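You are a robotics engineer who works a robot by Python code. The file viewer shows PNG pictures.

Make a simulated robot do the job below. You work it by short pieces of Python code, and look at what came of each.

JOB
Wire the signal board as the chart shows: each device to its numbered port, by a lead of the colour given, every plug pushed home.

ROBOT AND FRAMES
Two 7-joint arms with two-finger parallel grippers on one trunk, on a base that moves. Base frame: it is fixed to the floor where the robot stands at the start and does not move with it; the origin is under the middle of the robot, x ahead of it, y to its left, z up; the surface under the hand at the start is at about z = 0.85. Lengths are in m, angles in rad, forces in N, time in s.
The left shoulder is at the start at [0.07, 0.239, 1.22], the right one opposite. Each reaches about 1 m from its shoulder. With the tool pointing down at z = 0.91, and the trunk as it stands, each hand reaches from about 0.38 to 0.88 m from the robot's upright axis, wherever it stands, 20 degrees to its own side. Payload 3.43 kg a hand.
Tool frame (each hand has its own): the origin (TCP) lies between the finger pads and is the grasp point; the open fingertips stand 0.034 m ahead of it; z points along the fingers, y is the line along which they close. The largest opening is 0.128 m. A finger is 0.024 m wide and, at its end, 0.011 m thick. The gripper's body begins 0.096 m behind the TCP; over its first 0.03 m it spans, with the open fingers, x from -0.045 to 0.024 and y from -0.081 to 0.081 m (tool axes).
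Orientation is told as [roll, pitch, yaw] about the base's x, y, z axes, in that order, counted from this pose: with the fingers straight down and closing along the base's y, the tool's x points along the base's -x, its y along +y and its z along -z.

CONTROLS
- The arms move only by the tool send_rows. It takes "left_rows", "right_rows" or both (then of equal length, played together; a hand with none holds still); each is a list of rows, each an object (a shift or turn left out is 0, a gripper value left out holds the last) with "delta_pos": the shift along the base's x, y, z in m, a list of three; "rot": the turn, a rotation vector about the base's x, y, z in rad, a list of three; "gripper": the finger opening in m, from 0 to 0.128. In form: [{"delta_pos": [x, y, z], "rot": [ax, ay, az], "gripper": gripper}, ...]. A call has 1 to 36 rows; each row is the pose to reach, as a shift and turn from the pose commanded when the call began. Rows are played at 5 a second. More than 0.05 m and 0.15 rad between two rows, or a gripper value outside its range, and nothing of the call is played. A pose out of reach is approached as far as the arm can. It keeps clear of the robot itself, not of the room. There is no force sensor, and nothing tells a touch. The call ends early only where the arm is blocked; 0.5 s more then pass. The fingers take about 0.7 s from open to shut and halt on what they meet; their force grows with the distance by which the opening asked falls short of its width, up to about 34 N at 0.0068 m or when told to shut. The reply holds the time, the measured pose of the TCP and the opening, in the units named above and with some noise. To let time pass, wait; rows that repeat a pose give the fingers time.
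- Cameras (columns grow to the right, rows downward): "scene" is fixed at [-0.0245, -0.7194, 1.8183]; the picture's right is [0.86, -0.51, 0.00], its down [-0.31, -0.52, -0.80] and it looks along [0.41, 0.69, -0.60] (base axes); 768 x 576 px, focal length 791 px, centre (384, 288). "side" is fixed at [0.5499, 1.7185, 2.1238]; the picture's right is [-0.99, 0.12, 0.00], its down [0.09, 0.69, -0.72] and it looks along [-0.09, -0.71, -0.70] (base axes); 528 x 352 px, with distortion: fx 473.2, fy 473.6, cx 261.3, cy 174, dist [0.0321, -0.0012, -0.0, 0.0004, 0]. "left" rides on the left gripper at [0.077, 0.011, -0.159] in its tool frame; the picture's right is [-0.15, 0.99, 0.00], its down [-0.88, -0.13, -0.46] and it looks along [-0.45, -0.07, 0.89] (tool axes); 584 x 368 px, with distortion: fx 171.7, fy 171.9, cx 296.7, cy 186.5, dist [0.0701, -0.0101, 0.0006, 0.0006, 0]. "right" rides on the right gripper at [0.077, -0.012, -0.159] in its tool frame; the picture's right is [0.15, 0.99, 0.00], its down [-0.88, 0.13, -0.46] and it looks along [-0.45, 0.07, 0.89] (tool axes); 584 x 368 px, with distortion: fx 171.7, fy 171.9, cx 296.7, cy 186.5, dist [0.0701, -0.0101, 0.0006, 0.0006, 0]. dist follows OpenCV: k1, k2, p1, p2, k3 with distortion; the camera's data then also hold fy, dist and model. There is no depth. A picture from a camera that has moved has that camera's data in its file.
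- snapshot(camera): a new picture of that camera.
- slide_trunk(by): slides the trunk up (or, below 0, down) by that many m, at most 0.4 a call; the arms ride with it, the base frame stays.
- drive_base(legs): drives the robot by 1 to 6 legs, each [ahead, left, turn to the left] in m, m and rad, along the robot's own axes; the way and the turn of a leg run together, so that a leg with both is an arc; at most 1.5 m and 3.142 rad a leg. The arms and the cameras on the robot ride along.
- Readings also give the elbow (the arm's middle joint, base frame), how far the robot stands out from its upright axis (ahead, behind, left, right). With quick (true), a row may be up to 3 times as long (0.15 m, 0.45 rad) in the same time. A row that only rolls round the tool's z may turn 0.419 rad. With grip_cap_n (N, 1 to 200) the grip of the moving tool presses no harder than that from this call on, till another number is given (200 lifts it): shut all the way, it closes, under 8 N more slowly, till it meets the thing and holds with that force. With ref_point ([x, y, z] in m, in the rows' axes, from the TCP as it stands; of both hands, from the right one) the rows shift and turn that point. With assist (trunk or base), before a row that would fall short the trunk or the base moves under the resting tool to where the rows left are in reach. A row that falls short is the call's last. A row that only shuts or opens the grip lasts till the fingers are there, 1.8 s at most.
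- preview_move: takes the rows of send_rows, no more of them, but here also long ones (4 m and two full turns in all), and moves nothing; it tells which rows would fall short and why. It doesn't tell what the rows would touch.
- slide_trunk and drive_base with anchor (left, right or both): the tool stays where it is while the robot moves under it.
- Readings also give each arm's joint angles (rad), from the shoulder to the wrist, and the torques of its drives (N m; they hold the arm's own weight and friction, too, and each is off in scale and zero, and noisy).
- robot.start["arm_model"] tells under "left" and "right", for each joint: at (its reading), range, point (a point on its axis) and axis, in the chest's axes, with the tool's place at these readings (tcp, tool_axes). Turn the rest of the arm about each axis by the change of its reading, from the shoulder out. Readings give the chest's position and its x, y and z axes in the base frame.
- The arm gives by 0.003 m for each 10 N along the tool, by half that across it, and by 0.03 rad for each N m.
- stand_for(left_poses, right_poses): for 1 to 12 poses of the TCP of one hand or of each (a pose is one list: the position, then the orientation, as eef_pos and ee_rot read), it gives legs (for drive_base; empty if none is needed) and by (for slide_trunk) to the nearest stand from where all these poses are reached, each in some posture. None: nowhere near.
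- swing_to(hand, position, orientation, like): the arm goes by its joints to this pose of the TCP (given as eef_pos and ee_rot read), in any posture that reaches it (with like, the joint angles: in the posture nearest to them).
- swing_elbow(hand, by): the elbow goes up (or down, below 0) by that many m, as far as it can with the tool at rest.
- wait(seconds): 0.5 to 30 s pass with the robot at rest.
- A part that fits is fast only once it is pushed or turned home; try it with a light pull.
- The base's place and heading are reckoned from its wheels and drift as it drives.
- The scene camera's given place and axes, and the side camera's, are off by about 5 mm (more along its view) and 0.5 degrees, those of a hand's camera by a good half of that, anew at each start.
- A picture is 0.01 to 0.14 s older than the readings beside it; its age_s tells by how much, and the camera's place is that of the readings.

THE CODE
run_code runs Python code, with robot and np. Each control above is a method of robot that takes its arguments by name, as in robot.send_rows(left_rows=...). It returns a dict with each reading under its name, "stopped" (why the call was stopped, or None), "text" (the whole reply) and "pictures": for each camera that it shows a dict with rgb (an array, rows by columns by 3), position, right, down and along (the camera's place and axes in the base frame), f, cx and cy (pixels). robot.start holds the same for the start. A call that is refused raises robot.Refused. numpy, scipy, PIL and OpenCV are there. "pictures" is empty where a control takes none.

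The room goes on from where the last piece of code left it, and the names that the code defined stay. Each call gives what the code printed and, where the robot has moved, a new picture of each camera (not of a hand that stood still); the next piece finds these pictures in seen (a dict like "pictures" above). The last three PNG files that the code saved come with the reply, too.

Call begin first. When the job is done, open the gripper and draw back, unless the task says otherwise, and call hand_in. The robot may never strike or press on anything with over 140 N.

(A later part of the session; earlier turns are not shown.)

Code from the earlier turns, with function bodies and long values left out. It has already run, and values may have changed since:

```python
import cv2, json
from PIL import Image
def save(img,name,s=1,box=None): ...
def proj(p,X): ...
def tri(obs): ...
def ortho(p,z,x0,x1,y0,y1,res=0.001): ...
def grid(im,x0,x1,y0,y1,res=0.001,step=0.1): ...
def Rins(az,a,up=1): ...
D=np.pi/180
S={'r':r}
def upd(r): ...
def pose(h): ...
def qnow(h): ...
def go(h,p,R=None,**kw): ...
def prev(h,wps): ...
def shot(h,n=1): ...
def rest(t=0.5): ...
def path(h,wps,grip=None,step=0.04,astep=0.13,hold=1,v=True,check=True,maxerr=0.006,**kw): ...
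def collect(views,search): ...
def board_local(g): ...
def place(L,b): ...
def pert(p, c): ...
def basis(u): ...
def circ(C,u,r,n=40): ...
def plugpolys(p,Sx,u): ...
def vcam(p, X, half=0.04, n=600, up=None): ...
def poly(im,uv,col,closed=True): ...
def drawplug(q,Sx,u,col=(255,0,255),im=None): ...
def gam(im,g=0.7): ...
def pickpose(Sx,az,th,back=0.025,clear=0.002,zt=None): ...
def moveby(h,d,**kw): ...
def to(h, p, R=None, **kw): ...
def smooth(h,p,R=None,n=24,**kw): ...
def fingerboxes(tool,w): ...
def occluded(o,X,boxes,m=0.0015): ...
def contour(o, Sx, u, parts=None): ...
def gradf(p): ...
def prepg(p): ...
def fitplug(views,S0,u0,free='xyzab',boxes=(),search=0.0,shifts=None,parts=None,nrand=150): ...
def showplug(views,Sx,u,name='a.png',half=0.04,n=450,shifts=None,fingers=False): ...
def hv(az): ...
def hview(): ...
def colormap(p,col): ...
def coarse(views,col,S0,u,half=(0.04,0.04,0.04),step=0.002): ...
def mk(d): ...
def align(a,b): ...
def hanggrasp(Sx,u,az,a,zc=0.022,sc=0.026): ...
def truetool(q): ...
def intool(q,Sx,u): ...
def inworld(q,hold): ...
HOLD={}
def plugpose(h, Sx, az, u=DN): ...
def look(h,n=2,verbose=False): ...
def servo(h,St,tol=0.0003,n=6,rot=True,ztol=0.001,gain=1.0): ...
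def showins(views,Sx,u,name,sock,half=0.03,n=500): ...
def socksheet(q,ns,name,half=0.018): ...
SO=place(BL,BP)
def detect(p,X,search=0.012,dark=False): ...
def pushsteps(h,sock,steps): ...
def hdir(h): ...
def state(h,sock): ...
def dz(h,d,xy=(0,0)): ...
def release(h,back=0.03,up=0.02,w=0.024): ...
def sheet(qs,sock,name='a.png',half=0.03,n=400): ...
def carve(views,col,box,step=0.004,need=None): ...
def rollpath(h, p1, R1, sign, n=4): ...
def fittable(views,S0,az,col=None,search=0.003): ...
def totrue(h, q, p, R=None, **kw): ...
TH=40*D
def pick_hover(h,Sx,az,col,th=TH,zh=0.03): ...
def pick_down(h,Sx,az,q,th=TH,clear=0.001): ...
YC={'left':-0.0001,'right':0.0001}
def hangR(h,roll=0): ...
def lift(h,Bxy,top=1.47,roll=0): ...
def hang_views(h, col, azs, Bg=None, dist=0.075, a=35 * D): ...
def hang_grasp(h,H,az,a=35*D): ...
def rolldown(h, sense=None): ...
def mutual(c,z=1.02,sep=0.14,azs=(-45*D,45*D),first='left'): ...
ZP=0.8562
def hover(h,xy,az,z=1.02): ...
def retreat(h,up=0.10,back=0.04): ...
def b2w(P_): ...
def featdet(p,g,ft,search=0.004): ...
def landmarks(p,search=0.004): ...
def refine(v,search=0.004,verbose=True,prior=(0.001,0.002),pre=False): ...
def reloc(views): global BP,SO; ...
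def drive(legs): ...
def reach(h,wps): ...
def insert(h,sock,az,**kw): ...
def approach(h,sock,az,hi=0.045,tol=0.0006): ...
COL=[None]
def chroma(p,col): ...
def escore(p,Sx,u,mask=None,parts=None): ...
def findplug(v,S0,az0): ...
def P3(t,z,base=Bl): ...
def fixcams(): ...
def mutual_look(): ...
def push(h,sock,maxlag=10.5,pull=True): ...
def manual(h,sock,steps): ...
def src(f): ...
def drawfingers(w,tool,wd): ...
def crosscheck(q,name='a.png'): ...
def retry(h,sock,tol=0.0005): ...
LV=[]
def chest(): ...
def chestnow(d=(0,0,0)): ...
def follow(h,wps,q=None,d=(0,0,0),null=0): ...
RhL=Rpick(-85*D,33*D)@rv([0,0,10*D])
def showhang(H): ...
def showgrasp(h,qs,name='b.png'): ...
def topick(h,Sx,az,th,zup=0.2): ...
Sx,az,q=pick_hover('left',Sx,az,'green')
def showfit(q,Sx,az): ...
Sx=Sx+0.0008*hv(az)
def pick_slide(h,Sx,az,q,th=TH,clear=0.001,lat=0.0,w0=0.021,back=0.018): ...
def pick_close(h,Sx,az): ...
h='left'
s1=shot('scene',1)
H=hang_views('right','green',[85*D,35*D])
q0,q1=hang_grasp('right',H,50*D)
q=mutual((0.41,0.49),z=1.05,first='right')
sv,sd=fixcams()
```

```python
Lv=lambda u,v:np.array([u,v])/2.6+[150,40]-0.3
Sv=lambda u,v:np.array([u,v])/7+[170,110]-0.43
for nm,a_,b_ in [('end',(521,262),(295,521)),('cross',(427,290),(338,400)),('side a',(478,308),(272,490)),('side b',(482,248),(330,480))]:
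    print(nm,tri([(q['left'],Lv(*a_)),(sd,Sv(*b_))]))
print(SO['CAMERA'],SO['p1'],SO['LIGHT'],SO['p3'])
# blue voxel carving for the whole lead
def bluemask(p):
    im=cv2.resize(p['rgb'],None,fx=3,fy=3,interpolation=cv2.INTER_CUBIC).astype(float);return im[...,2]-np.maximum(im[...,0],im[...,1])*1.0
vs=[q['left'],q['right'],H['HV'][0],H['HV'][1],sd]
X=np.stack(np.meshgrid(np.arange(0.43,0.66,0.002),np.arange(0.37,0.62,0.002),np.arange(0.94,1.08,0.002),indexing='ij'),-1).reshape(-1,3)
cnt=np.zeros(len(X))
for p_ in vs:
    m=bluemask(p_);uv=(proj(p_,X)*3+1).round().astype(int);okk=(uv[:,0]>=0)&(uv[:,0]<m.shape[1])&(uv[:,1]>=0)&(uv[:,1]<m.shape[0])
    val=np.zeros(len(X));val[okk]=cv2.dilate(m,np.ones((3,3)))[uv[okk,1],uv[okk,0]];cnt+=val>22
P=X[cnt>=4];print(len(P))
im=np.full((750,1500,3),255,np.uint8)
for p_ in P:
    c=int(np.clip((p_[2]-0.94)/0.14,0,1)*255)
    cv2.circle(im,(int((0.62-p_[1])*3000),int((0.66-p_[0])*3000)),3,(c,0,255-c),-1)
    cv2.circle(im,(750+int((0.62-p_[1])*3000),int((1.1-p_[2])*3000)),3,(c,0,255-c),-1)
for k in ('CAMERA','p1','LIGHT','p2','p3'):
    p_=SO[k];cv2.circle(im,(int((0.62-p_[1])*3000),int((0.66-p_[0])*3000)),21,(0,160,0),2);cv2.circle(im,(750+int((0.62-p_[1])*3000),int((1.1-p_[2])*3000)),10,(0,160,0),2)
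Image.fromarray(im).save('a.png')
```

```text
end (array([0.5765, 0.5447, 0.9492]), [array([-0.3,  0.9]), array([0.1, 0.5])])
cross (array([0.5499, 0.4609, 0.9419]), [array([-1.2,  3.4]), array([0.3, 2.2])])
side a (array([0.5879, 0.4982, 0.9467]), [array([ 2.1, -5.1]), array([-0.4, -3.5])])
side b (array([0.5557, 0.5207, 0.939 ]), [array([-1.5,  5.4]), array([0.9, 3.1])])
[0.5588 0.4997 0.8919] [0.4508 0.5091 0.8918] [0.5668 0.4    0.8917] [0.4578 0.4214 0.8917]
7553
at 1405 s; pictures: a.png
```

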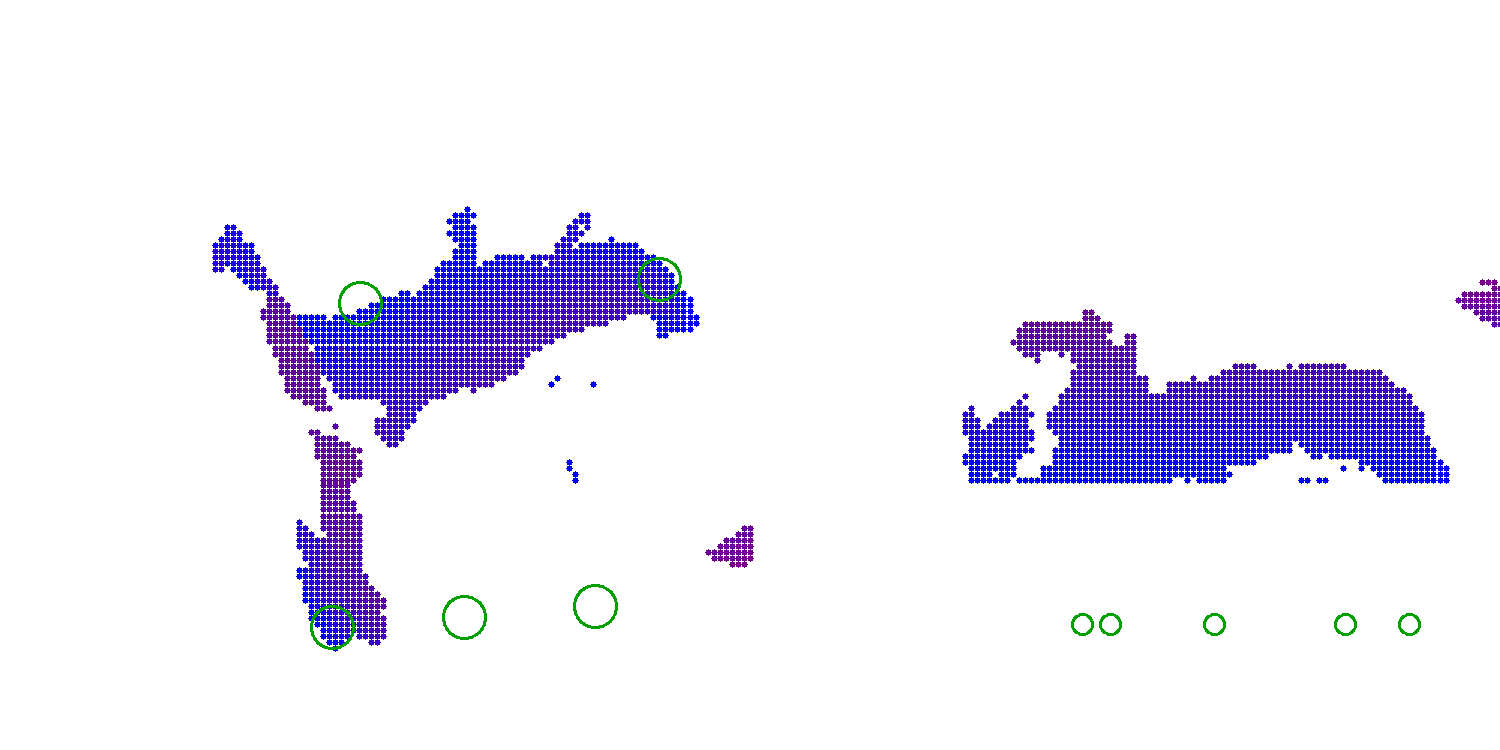

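```python
from scipy.interpolate import CubicSpline
from scipy.ndimage import map_coordinates,gaussian_filter
from scipy.optimize import minimize
def colmap(p,col):
    im=p['rgb'].astype(np.float32);r,g,b=im[...,0],im[...,1],im[...,2]
    m={'blue':b-(r+g)/2,'green':g-(r+b)/2,'yellow':(r+g)/2-b,'black':-(r+g+b)/3}[col]
    m=m-cv2.morphologyEx(m,cv2.MORPH_OPEN,np.ones((7,7),np.uint8));return np.clip(m,0,35)/35
def fitcable(vs,P0,col,sig=(3,1.8,1.0),name='a.png'):
    P=np.array(P0,float);ms=[colmap(p,col) for p in vs];t=np.linspace(0,len(P)-1,120)
    def curve(x): return CubicSpline(np.arange(len(P)),np.vstack([P[:1],x.reshape(-1,3),P[-1:]]),bc_type='natural')(t)
    x=P[1:-1].ravel()
    for s in sig:
        gs=[gaussian_filter(m,s)*s for m in ms]
        def f(y):
            C=curve(y/100);sc=0
            for p,g in zip(vs,gs):
                uv=proj(p,C);sc+=map_coordinates(g,[uv[:,1],uv[:,0]],order=1,mode='constant').mean()
            d=np.linalg.norm(np.diff(C,axis=0),axis=1)
            return -sc+3e4*((d-d.mean())**2).mean()*10+2e5*(np.diff(C,2,axis=0)**2).sum(1).mean()
        x=minimize(f,x*100,method='L-BFGS-B',options=dict(maxiter=60,eps=1e-3)).x/100
    C=curve(x);ims=[]
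    for p in vs:
        w=vcam(p,C.mean(0),0.11,400)
        for uv in proj(w,C[::2]): cv2.circle(w['rgb'],tuple(uv.round().astype(int)),1,(255,0,0),-1)
        ims.append(w['rgb'])
    while len(ims)%3: ims.append(ims[0]*0)
    Image.fromarray(gam(np.vstack([np.hstack(ims[i:i+3]) for i in range(0,len(ims),3)]),0.8)).save(name)
    print('length',np.linalg.norm(np.diff(C,axis=0),axis=1).sum());return C
P0=[SO['p1']+[0,0,0.043],(0.462,0.51,0.972),(0.50,0.513,0.99),(0.54,0.52,0.99),(0.575,0.54,0.975),(0.578,0.545,0.945),(0.556,0.52,0.937),(0.548,0.48,0.952),(0.55,0.44,0.97),(0.562,0.408,0.965),SO['LIGHT']+[0,0,0.043]]
C1=fitcable(vs,P0,'blue');print(C1[::6].round(3))
```

```text
length 0.3815866549775819
[[0.451 0.509 0.935]
 [0.456 0.506 0.954]
 [0.465 0.505 0.969]
 [0.481 0.506 0.979]
 [0.501 0.51  0.985]
 [0.521 0.515 0.988]
 [0.54  0.522 0.987]
 [0.559 0.532 0.981]
 [0.573 0.54  0.967]
 [0.576 0.543 0.948]
 [0.571 0.538 0.934]
 [0.559 0.526 0.932]
 [0.549 0.51  0.938]
 [0.547 0.493 0.945]
 [0.55  0.477 0.952]
 [0.552 0.461 0.96 ]
 [0.554 0.443 0.966]
 [0.558 0.423 0.97 ]
 [0.562 0.407 0.965]
 [0.565 0.401 0.951]]
at 1405 s; pictures: a.png
```

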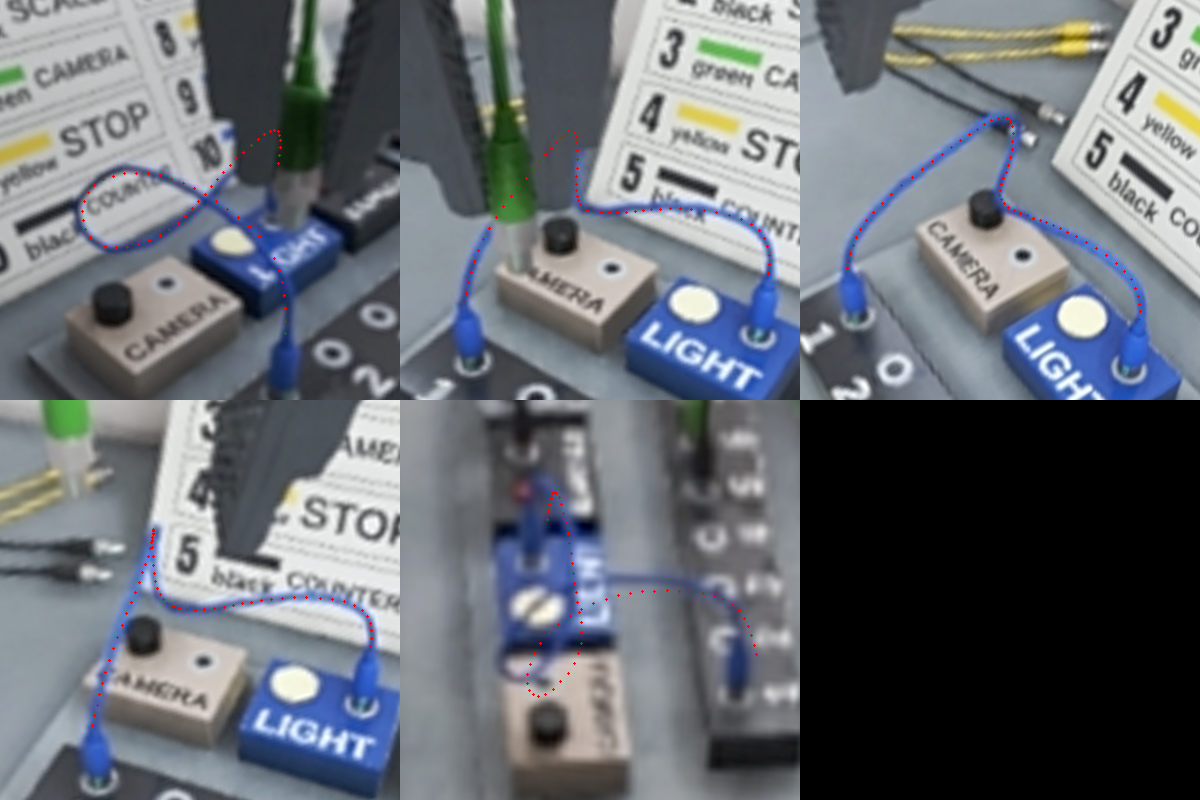

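```python
def across(h,mm):
    s_,u_=HOLD[h];HOLD[h]=(s_+mm*1e-3*np.array([u_[2],0,-u_[0]]),u_)
across('left',0.3);across('right',0.45)
az=-75*D;st=SO['CAMERA']-0.08*hv(az)
hover('right',(0.42,0.41),40*D,1.07)
hover('left',st[:2],az,1.03)
hover('left',st[:2],az,SO['CAMERA'][2]+0.036);rest();qa=look('left',2,True);print(inworld(qa,HOLD['left'])[0]-SO['CAMERA'])
to('left',*plugpose('left',SO['CAMERA']+[0,0,0.036],az),step=0.008,v=False);rest();qb=look('left',2,True);print(inworld(qb,HOLD['left'])[0]-SO['CAMERA'])
qc=look('right',2)
Image.fromarray(gam(np.hstack([vcam(p_,SO['CAMERA']+[0,0,0.04],0.09,500)['rgb'] for p_ in (qa,qb,qc)]),0.7)).save('a.png')
```

```text
refine n 4 c [ 0.2  0.5  0.6  0.7 -0.1  0.1] rms 0.8
[-0.0204  0.0754  0.0378]
refine n 13 c [ 0.4 -0.5  0.9  0.6 -0.2  0.3] rms 1.3
[-0.0021  0.0014  0.0363]
at 1413 s; pictures: scene, right, left, side, a.png
```

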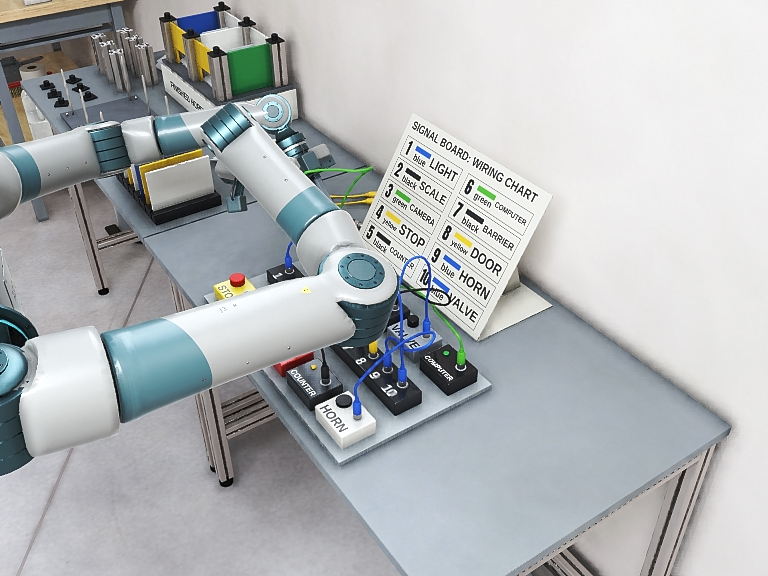

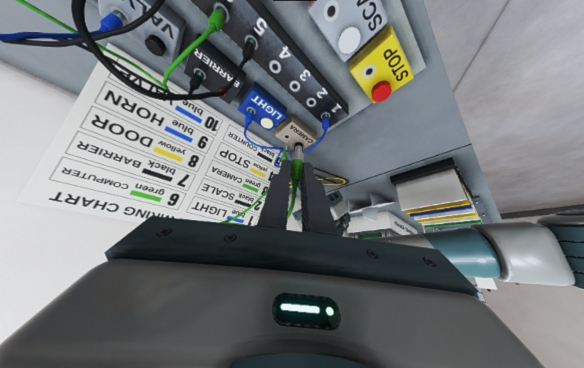

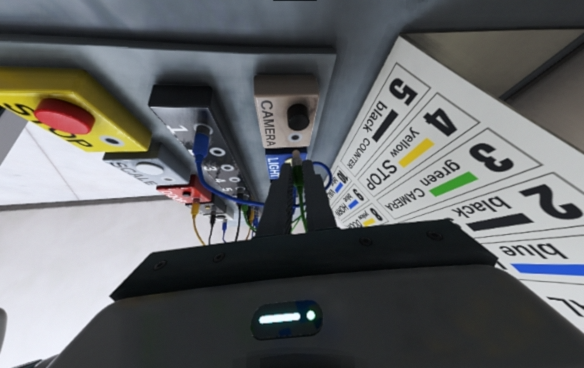

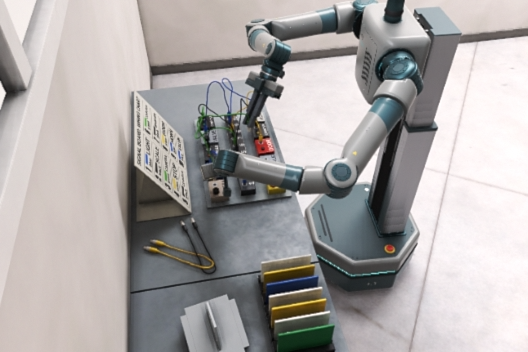

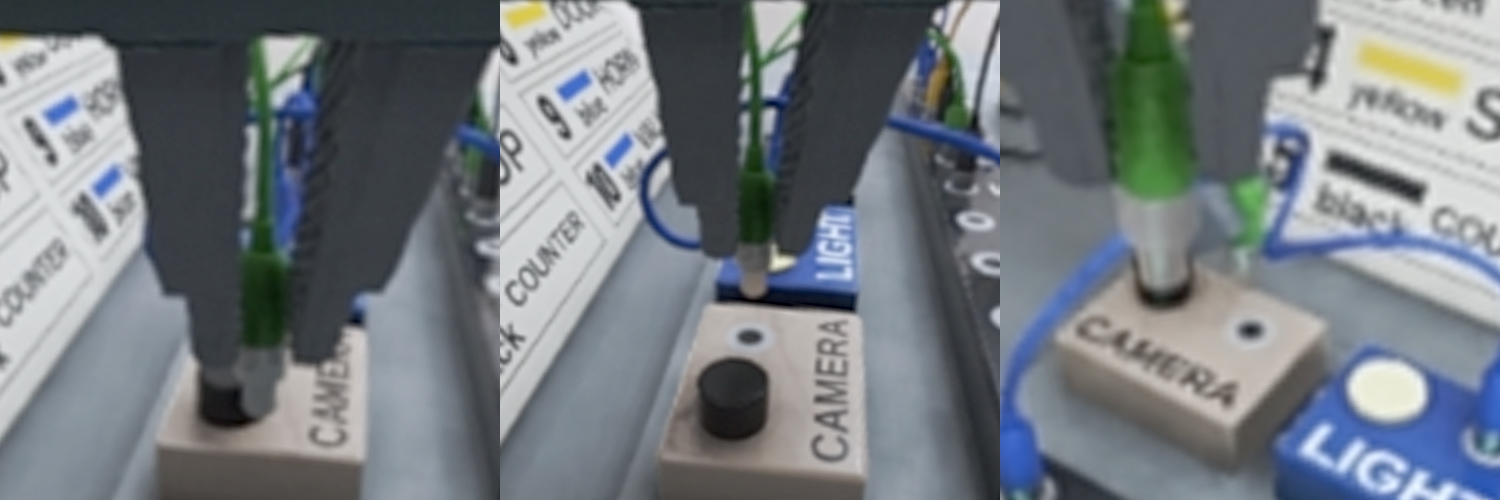

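```python
to('left',*plugpose('left',SO['CAMERA']+[0,0,0.024],az),step=0.006,v=False)
servo('left',SO['CAMERA']+[0,0,0.021],n=1,tol=0.001,ztol=0.002)
ok,qs=retry('left','CAMERA');print(ok)
```

```text
servo 0 n 11 e mm [ 0.77  0.19 -3.45] tilt deg [-0.3  0.2] c [ 0.1  0.8  0.8  0.1 -0.4 -1.7]
  servo 1 n 11 e mm [-0.14  0.31 -0.23] tilt deg [-0.3  0.3] c [ 0.4 -0.4  0.6  0.1 -1.3 -1.3]
  servo 0 n 11 e mm [-0.14  0.31 -4.73] tilt deg [-0.3  0.3] c [ 0.4 -0.4  0.6  0.1 -1.3 -1.3]
  servo 1 n 9 e mm [-0.1  -0.19 -0.25] tilt deg [-0.3  0.2] c [ 0.5  0.   0.3  0.5 -1.4 -1.1]
push (height,lag) [(14.6, -0.1), (13.8, 1.0), (11.1, 0.4), (10.1, 1.4), (8.7, 1.9), (6.6, 1.8), (6.2, 3.5), (5.1, 4.3), (4.4, 5.7), (1.3, 4.6), (0.4, 5.6), (0.3, 7.5), (0.5, 9.7), (0.4, 11.7)] xy [-0.4  0.4] w 0.0126 n 6
pull: lag -2.0 moved 0.00 mm
again: height -0.1 lag 9.5
final: height 0.6 lag 2.1
True
at 1434 s; pictures: scene, left, side, CAMERA.png
```

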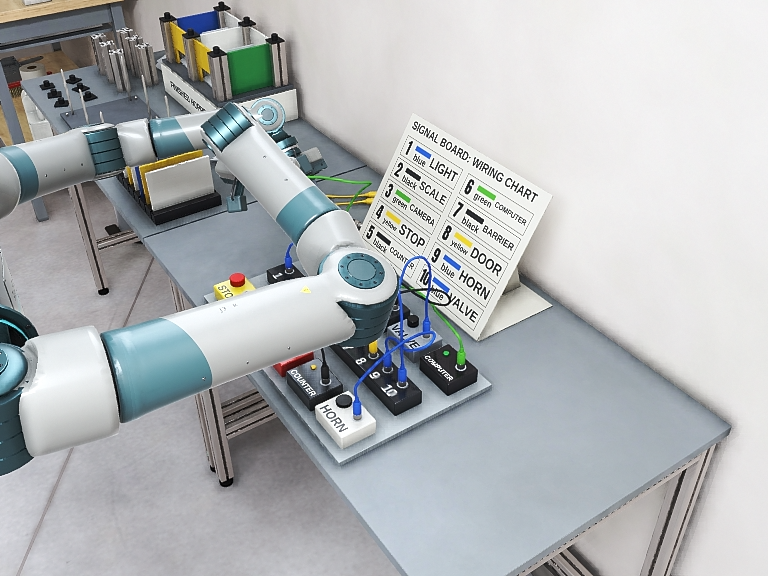

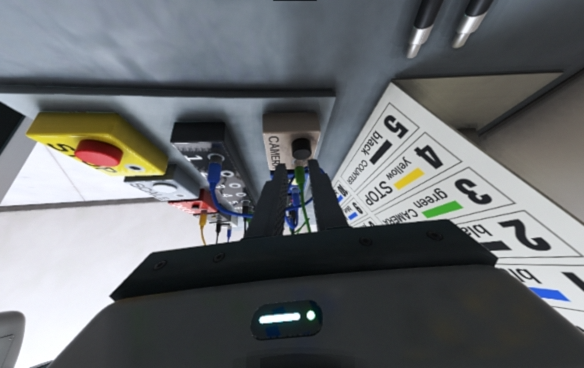

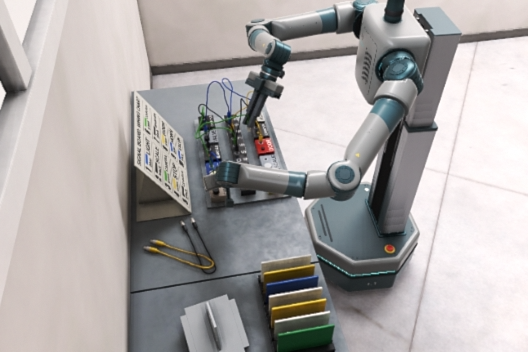

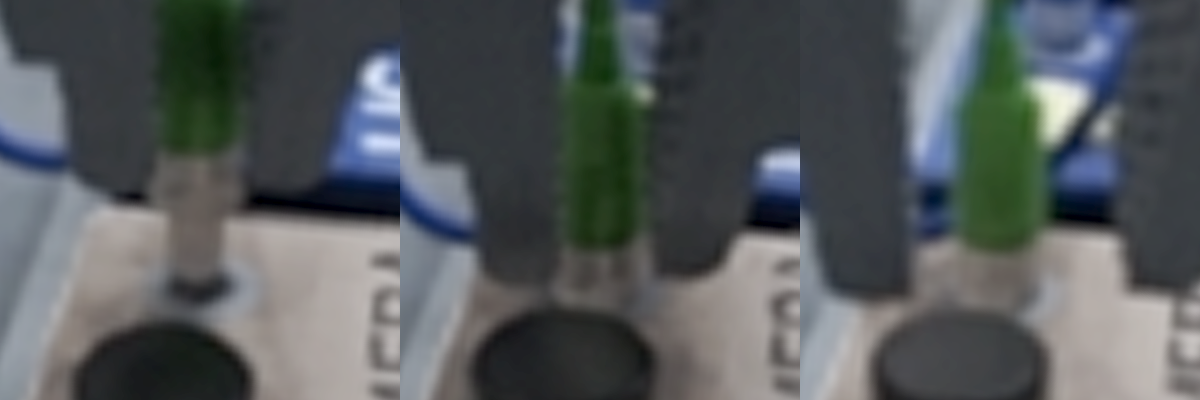

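```python
print(pose('left')[0],S['r']['left_elbow'])
path('left',[((0.535,0.61,0.99),None),((0.52,0.72,1.10),Rins(-70*D,25*D))],step=0.025)
print(prev('right',[plugpose('right',SO['p3']+[0,0,0.12],3*D),plugpose('right',SO['p3']-[0,0,0.012],3*D)]))
hover('right',SO['p3'][:2],3*D,1.0);rest()
qa=look('left',2);qb=look('right',2)
Image.fromarray(gam(np.hstack([vcam(p_,SO['p3']+[0.03,0.02,0.06],0.14,700)['rgb'] for p_ in (qa,qb)]),0.7)).save('a.png')
```

```text
[0.5444 0.5554 0.9515] [0.1676, 0.7532, 1.1217]
left at [0.5163 0.7215 1.1003] err mm [-3.7  1.5  0.3] rot [-0.002 -0.005  0.002] w 0.0244 q [ 1.41  1.01 -1.04  1.11  1.72 -1.69 -1.1 ]
every row is in reach
at 1439 s; pictures: scene, right, left, side, a.png
```

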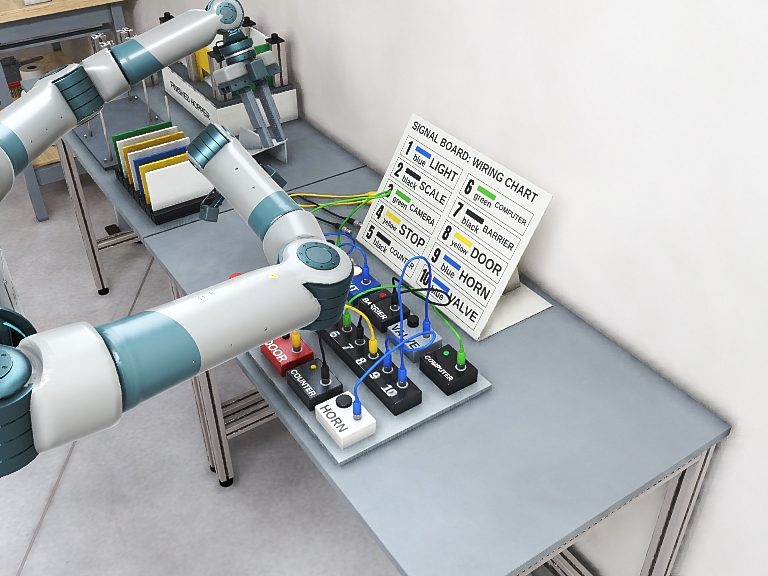

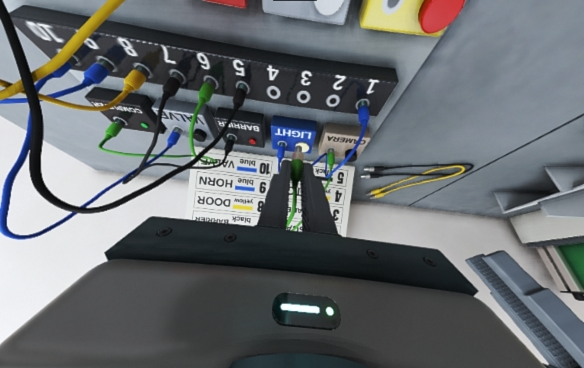

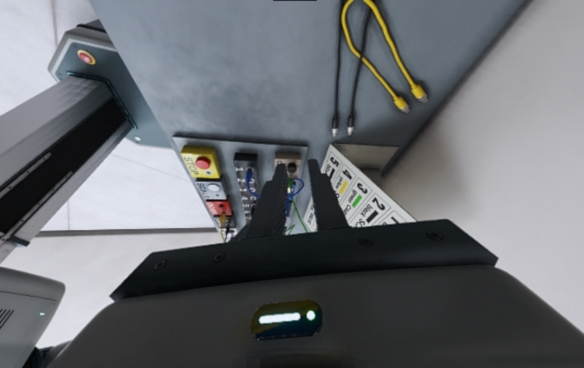

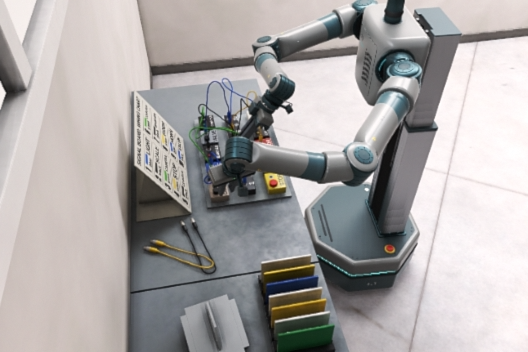

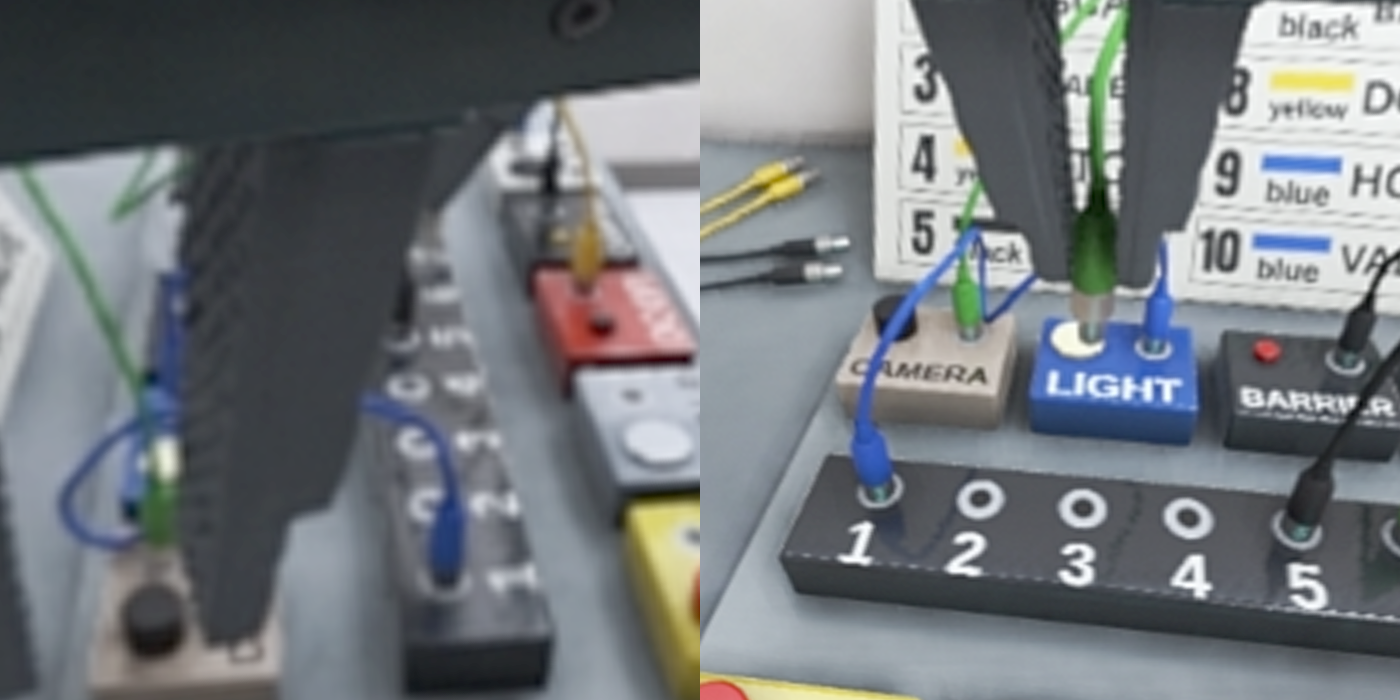

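```python
ok,qs=insert('right','p3',3*D,zh=0.99);print(ok)
```

```text
servo 0 n 18 e mm [-0.11 -0.01 -3.66] tilt deg [0.1 0. ] c [-0.3 -0.1  0.1  1.   0.6 -0.2]
  servo 1 n 17 e mm [-0.34 -0.12  0.98] tilt deg [0. 0.] c [-1.7  0.6  0.6  1.  -0.   0.2]
  servo 0 n 17 e mm [-0.34 -0.12 -3.52] tilt deg [0. 0.] c [-1.7  0.6  0.6  1.  -0.   0.2]
  servo 1 n 16 e mm [-0.59 -0.57 -0.89] tilt deg [ 0. -0.] c [ 0.2 -1.3 -0.3  1.4 -0.1 -0.2]
  servo 2 n 16 e mm [ 0.21 -0.69 -0.42] tilt deg [0.1 0. ] c [-1.8 -0.1  0.3  0.7 -0.9  1.1]
  servo 3 n 15 e mm [0.05 0.43 0.13] tilt deg [0.1 0. ] c [-1.1 -0.5  0.2  0.4 -0.9 -0.3]
push (height,lag) [(14.2, -0.2), (12.6, 0.3), (11.6, 1.2), (10.3, 1.9), (8.2, 1.8), (7.3, 2.9), (6.6, 4.3), (5.2, 4.9), (2.6, 4.2), (1.3, 4.9), (1.3, 7.0), (1.3, 8.9), (1.3, 10.9)] xy [-0.3 -0.2] w 0.0126 n 14
pull: lag -2.0 moved -0.02 mm
again: height 1.3 lag 10.0
final: height 1.3 lag 1.5
True
at 1464 s; pictures: scene, right, side, p3.png
```

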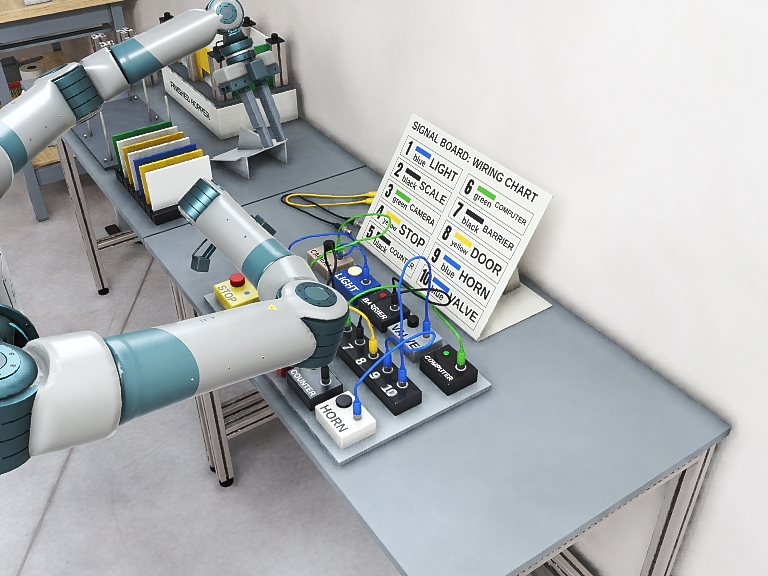

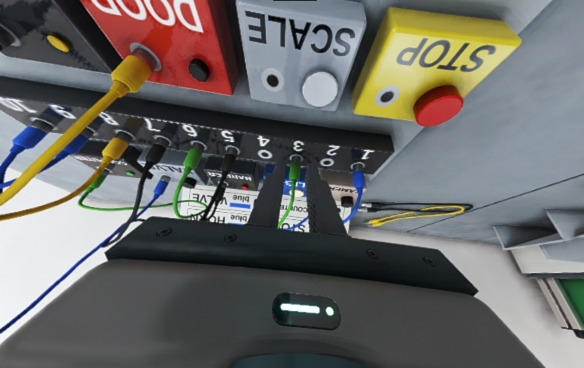

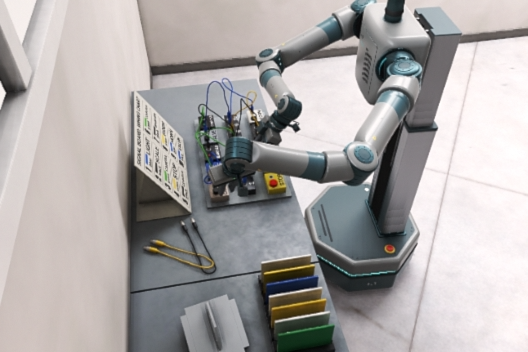

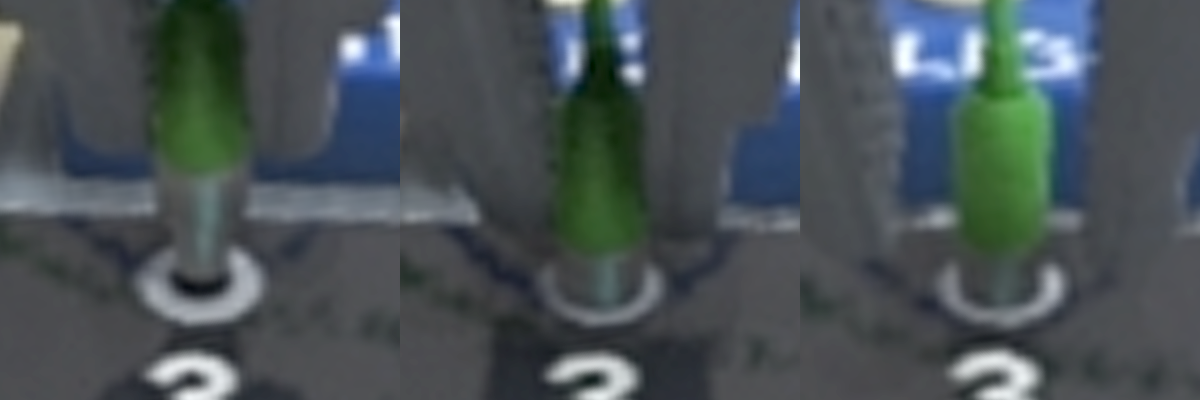

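```python
path('right',[((0.385,0.43,1.03),None),((0.37,0.42,1.18),Rins(30*D,30*D)),((0.34,0.08,1.25),Rins(45*D,25*D))],step=0.03)
drive([[0.14,0.03,0]])
V=[]
smooth('right',(0.47,0.28,1.20),Rins(45*D,25*D),n=10,v=False,grip=0.08);rest(0.5);V.append(shot('right',2))
for p_,az,a in [((0.52,0.58,1.12),-60*D,15*D),((0.58,0.66,1.02),-60*D,20*D)]:
    R_=Rins(az,a);ok=reach('left',[(p_,R_)]);print(ok)
    if ok:
        smooth('left',p_,R_,n=12,v=False,grip=0.10);rest(0.5);V.append(shot('left',2))
smooth('right',(0.50,0.10,1.25),Rins(45*D,25*D),n=10,v=False);rest(0.5);V.append(shot('right',2))
reloc(V)
smooth('left',(0.70,0.74,0.98),Rins(-55*D,10*D),n=12,v=False);rest(0.5);g1=look('left',3,True)
im=ortho(g1,ZP,0.55,0.88,0.55,0.88,0.0004);Image.fromarray(grid(im,0.55,0.88,0.55,0.88,0.0004,0.05)).save('a.png')
```

```text
right at [0.3417 0.0812 1.2502] err mm [1.7 1.2 0.2] rot [-0.004 -0.005 -0.003] w 0.0235 q [ 1.66  0.68 -0.98  2.18  1.7  -1.74  0.75]
[-0.0278, 0.2348, 0.006] []
True
True
reloc [21, 12, 7, 16] [ 1.6  0.5 -0.   1.7]
reloc [21, 12, 7, 16] [ 0. -0. -0. -0.]
refine n 4 c [ 0.3  0.1 -0.6  0.  -0.5  0.3] rms 0.9
at 1488 s; pictures: scene, right, left, side, a.png
```

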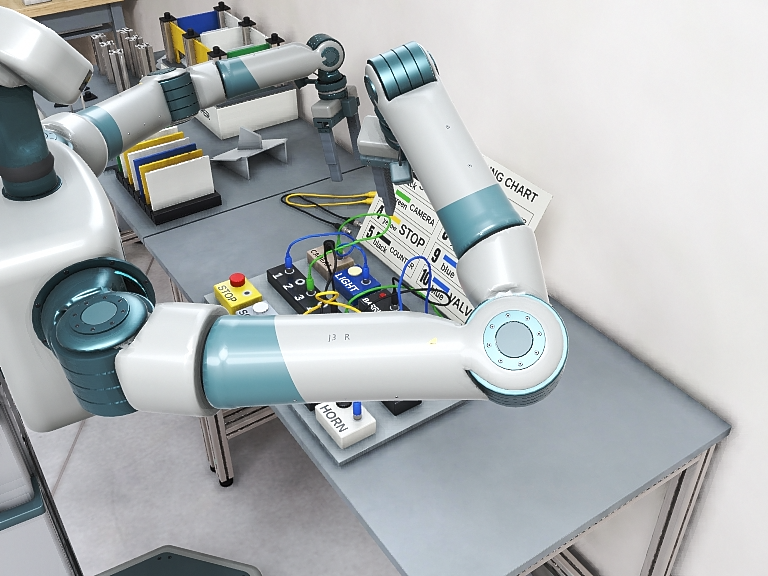

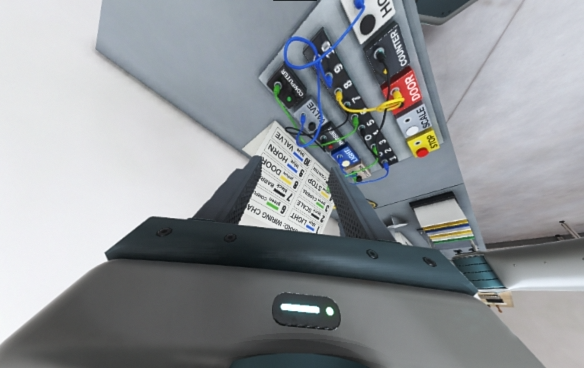

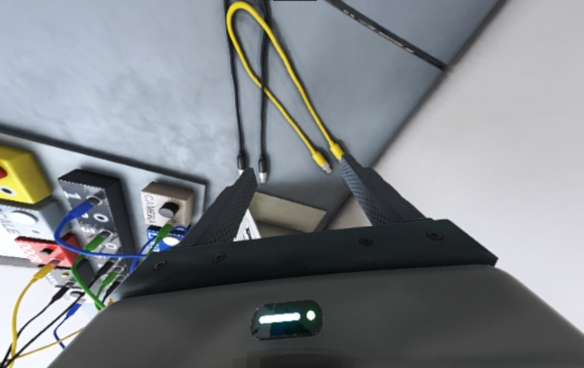

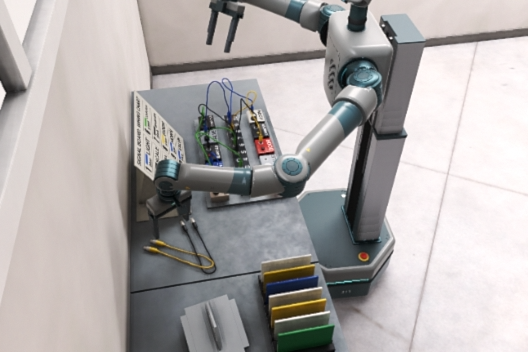

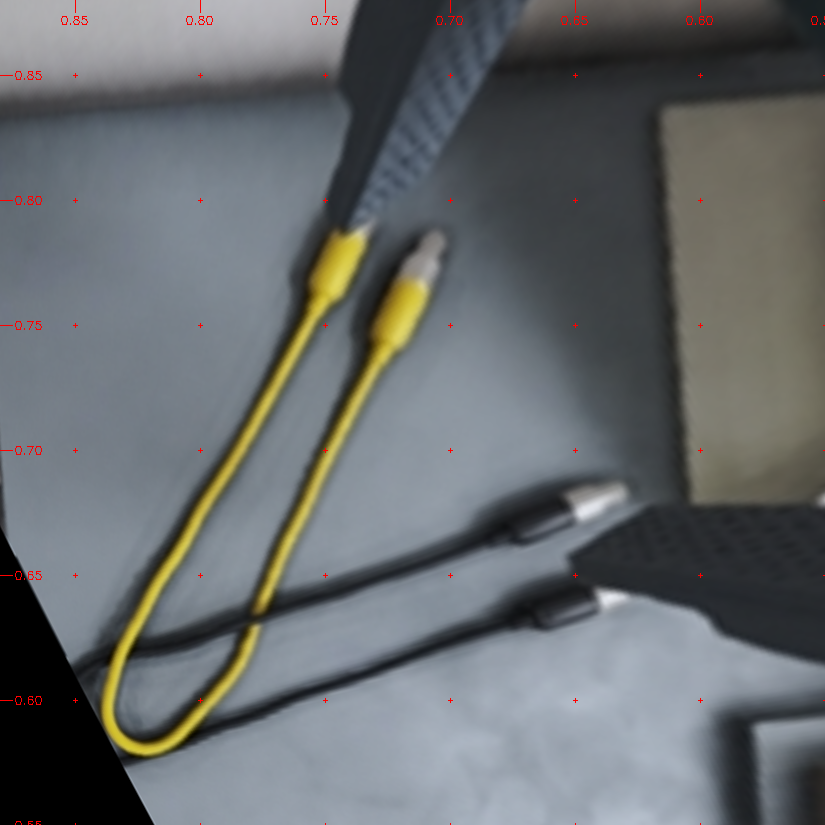

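```python
COL[0]='yellow'
Sx,az=findplug([LV[0],LV[1]],(0.795,0.737),-27*D);print(Sx,az/D)
pp,Rp=pickpose(Sx,az,TH,clear=0.001)
go('left',(0.62,0.74,1.10),None,grip=0.026,v=False)
wp=rollpath('left',(0.65,0.76,1.09),Rp,-1,n=6)
for q_,e,m,pts in follow('left',wp+[(pp+[0,0,0.1],Rp),(pp,Rp)])[::3]: print('  ',q_.round(2),round(e,3),pts[3].round(2))
path('left',wp[:3],v=False);print(prev('left',wp[3:]+[(pp+[0,0,0.1],Rp),(pp,Rp)]))
```

```text
[0.7931 0.7365 0.8562] -24.891082634156945
   [ 1.42  1.07 -1.1   1.38  1.55 -1.71 -0.46] 0.0 [0.27 0.83 1.23]
   [ 1.37  1.13 -1.06  1.44  1.57 -1.59  0.14] 0.0 [0.25 0.85 1.22]
   [ 1.31  1.18 -1.03  1.49  1.58 -1.45  0.74] 0.0 [0.23 0.86 1.22]
   [ 1.25  1.23 -1.    1.54  1.6  -1.29  1.33] 0.0 [0.21 0.87 1.21]
   [ 1.19  1.28 -0.99  1.58  1.63 -1.13  1.92] 0.0 [0.18 0.87 1.21]
   [ 1.12  1.33 -0.98  1.61  1.67 -0.95  2.49] 0.0 [0.16 0.88 1.21]
   [ 1.06  1.26 -1.01  1.52  1.67 -0.79  2.82] 0.0 [0.18 0.87 1.19]
   [ 0.97  1.02 -1.01  1.17  1.73 -0.69  2.55] 0.0 [0.25 0.82 1.12]
every row is in reach
at 1493 s; pictures: scene, left, side
```

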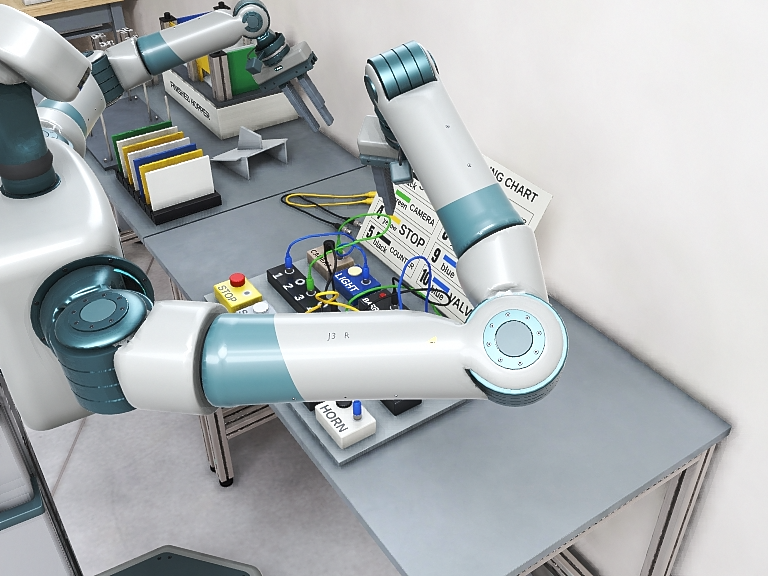

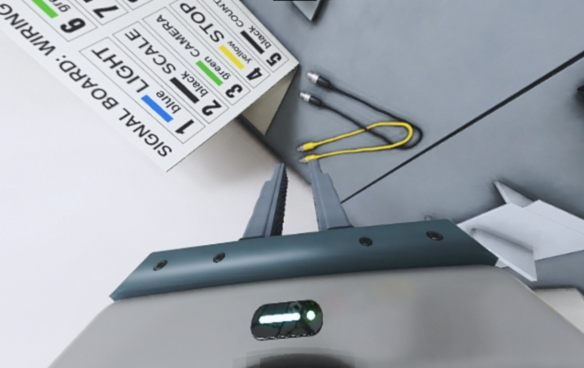

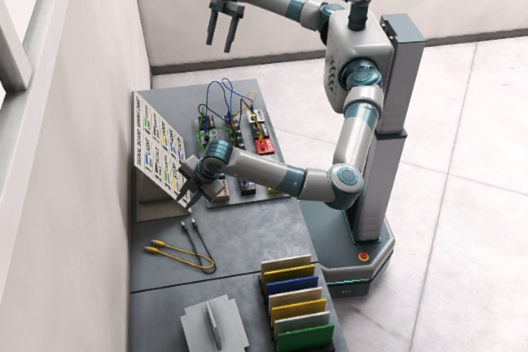

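```python
path('left',wp[3:5]+[((0.68,0.76,1.05),Rp),(pp+[0,0,0.08],Rp)])
print(S['r']['left_elbow'])
Sx,az,q=pick_hover('left',Sx,az,'yellow')
print(S['r']['left_elbow'],qnow('left'))
showfit(q,Sx,az)
```

```text
left at [0.7537 0.7539 0.9617] err mm [-0.1 -0.9  0.4] rot [-0.001 -0.    -0.003] w 0.0264 q [ 1.05  1.07 -1.07  1.24  1.71 -0.71  2.64]
[0.2494, 0.836, 1.1408]
refine: no landmarks
fit [0.7917 0.7368 0.8562] -24.3 moved mm [-1.4  0.3  0. ]
[0.2521, 0.8225, 1.1153] [ 0.967  1.025 -1.042  1.169  1.747 -0.66   2.538]
at 1499 s; pictures: scene, left, side, a.png
```

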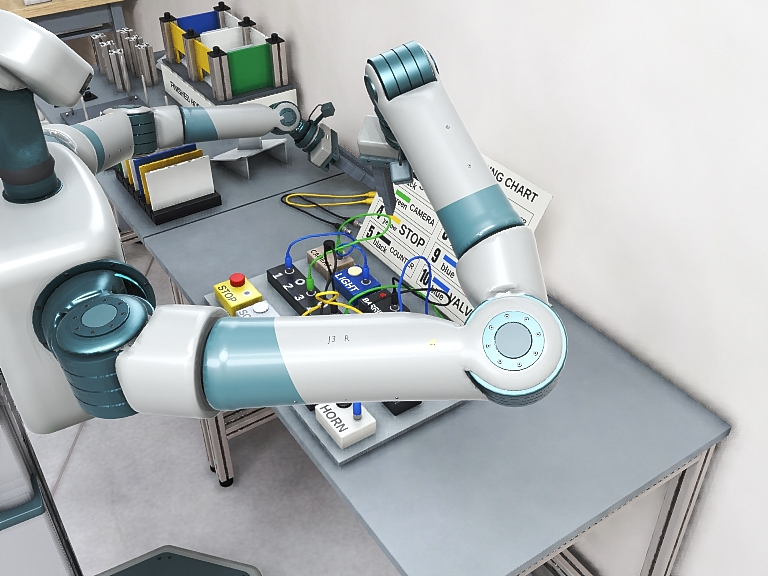

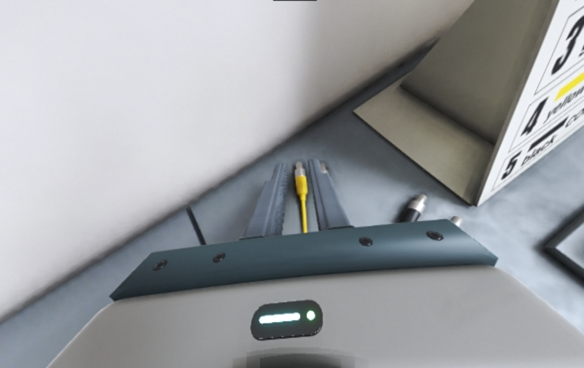

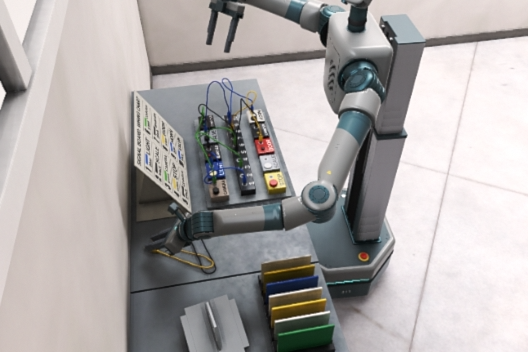

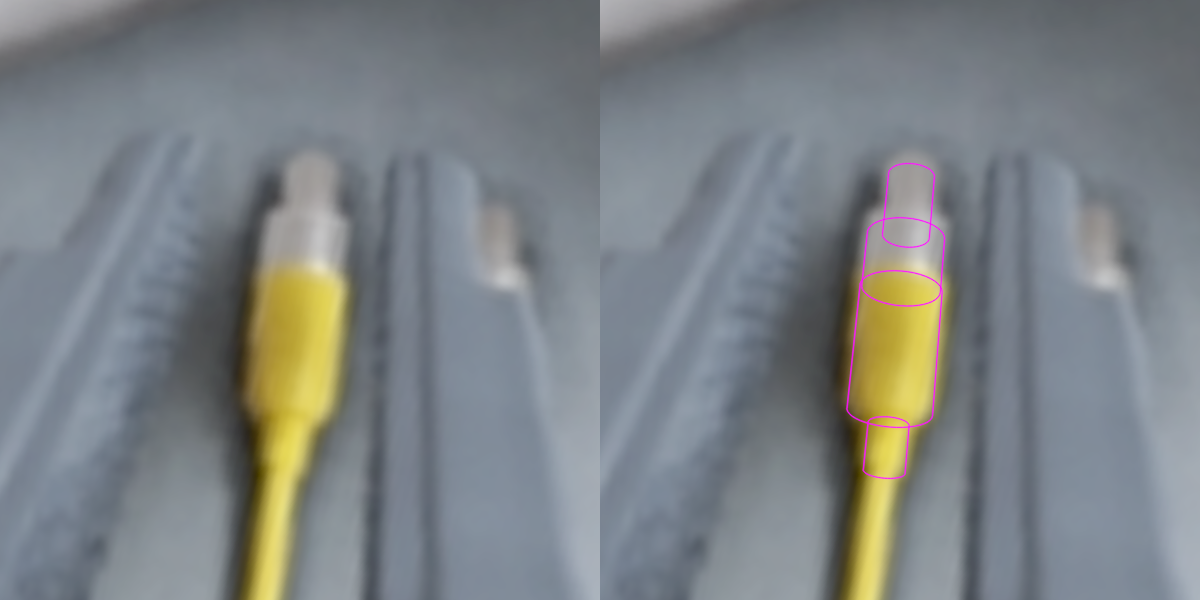

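```python
Sx=Sx+0.0011*hv(az)
q0,q1=pick_down('left',Sx,az,q,clear=0.0012)
ims=[]
for p_ in (q0,q1):
    w=vcam(p_,Sx-0.012*hv(az),0.04,450);raw=w['rgb'].copy();drawplug(w,*(inworld(p_,HOLD['left']) if p_ is q1 else (Sx,hv(az))));ims.append(np.vstack([raw,w['rgb']]))
Image.fromarray(gam(np.hstack(ims),0.7)).save('a.png')
```

```text
pick err mm [ 0.3 -0.7  0.9] n 0
w 0.0125
hold [0.0072 0.0006 0.0495] [ 0.6415 -0.0013  0.7671]
at 1504 s; pictures: scene, left, side, a.png
```

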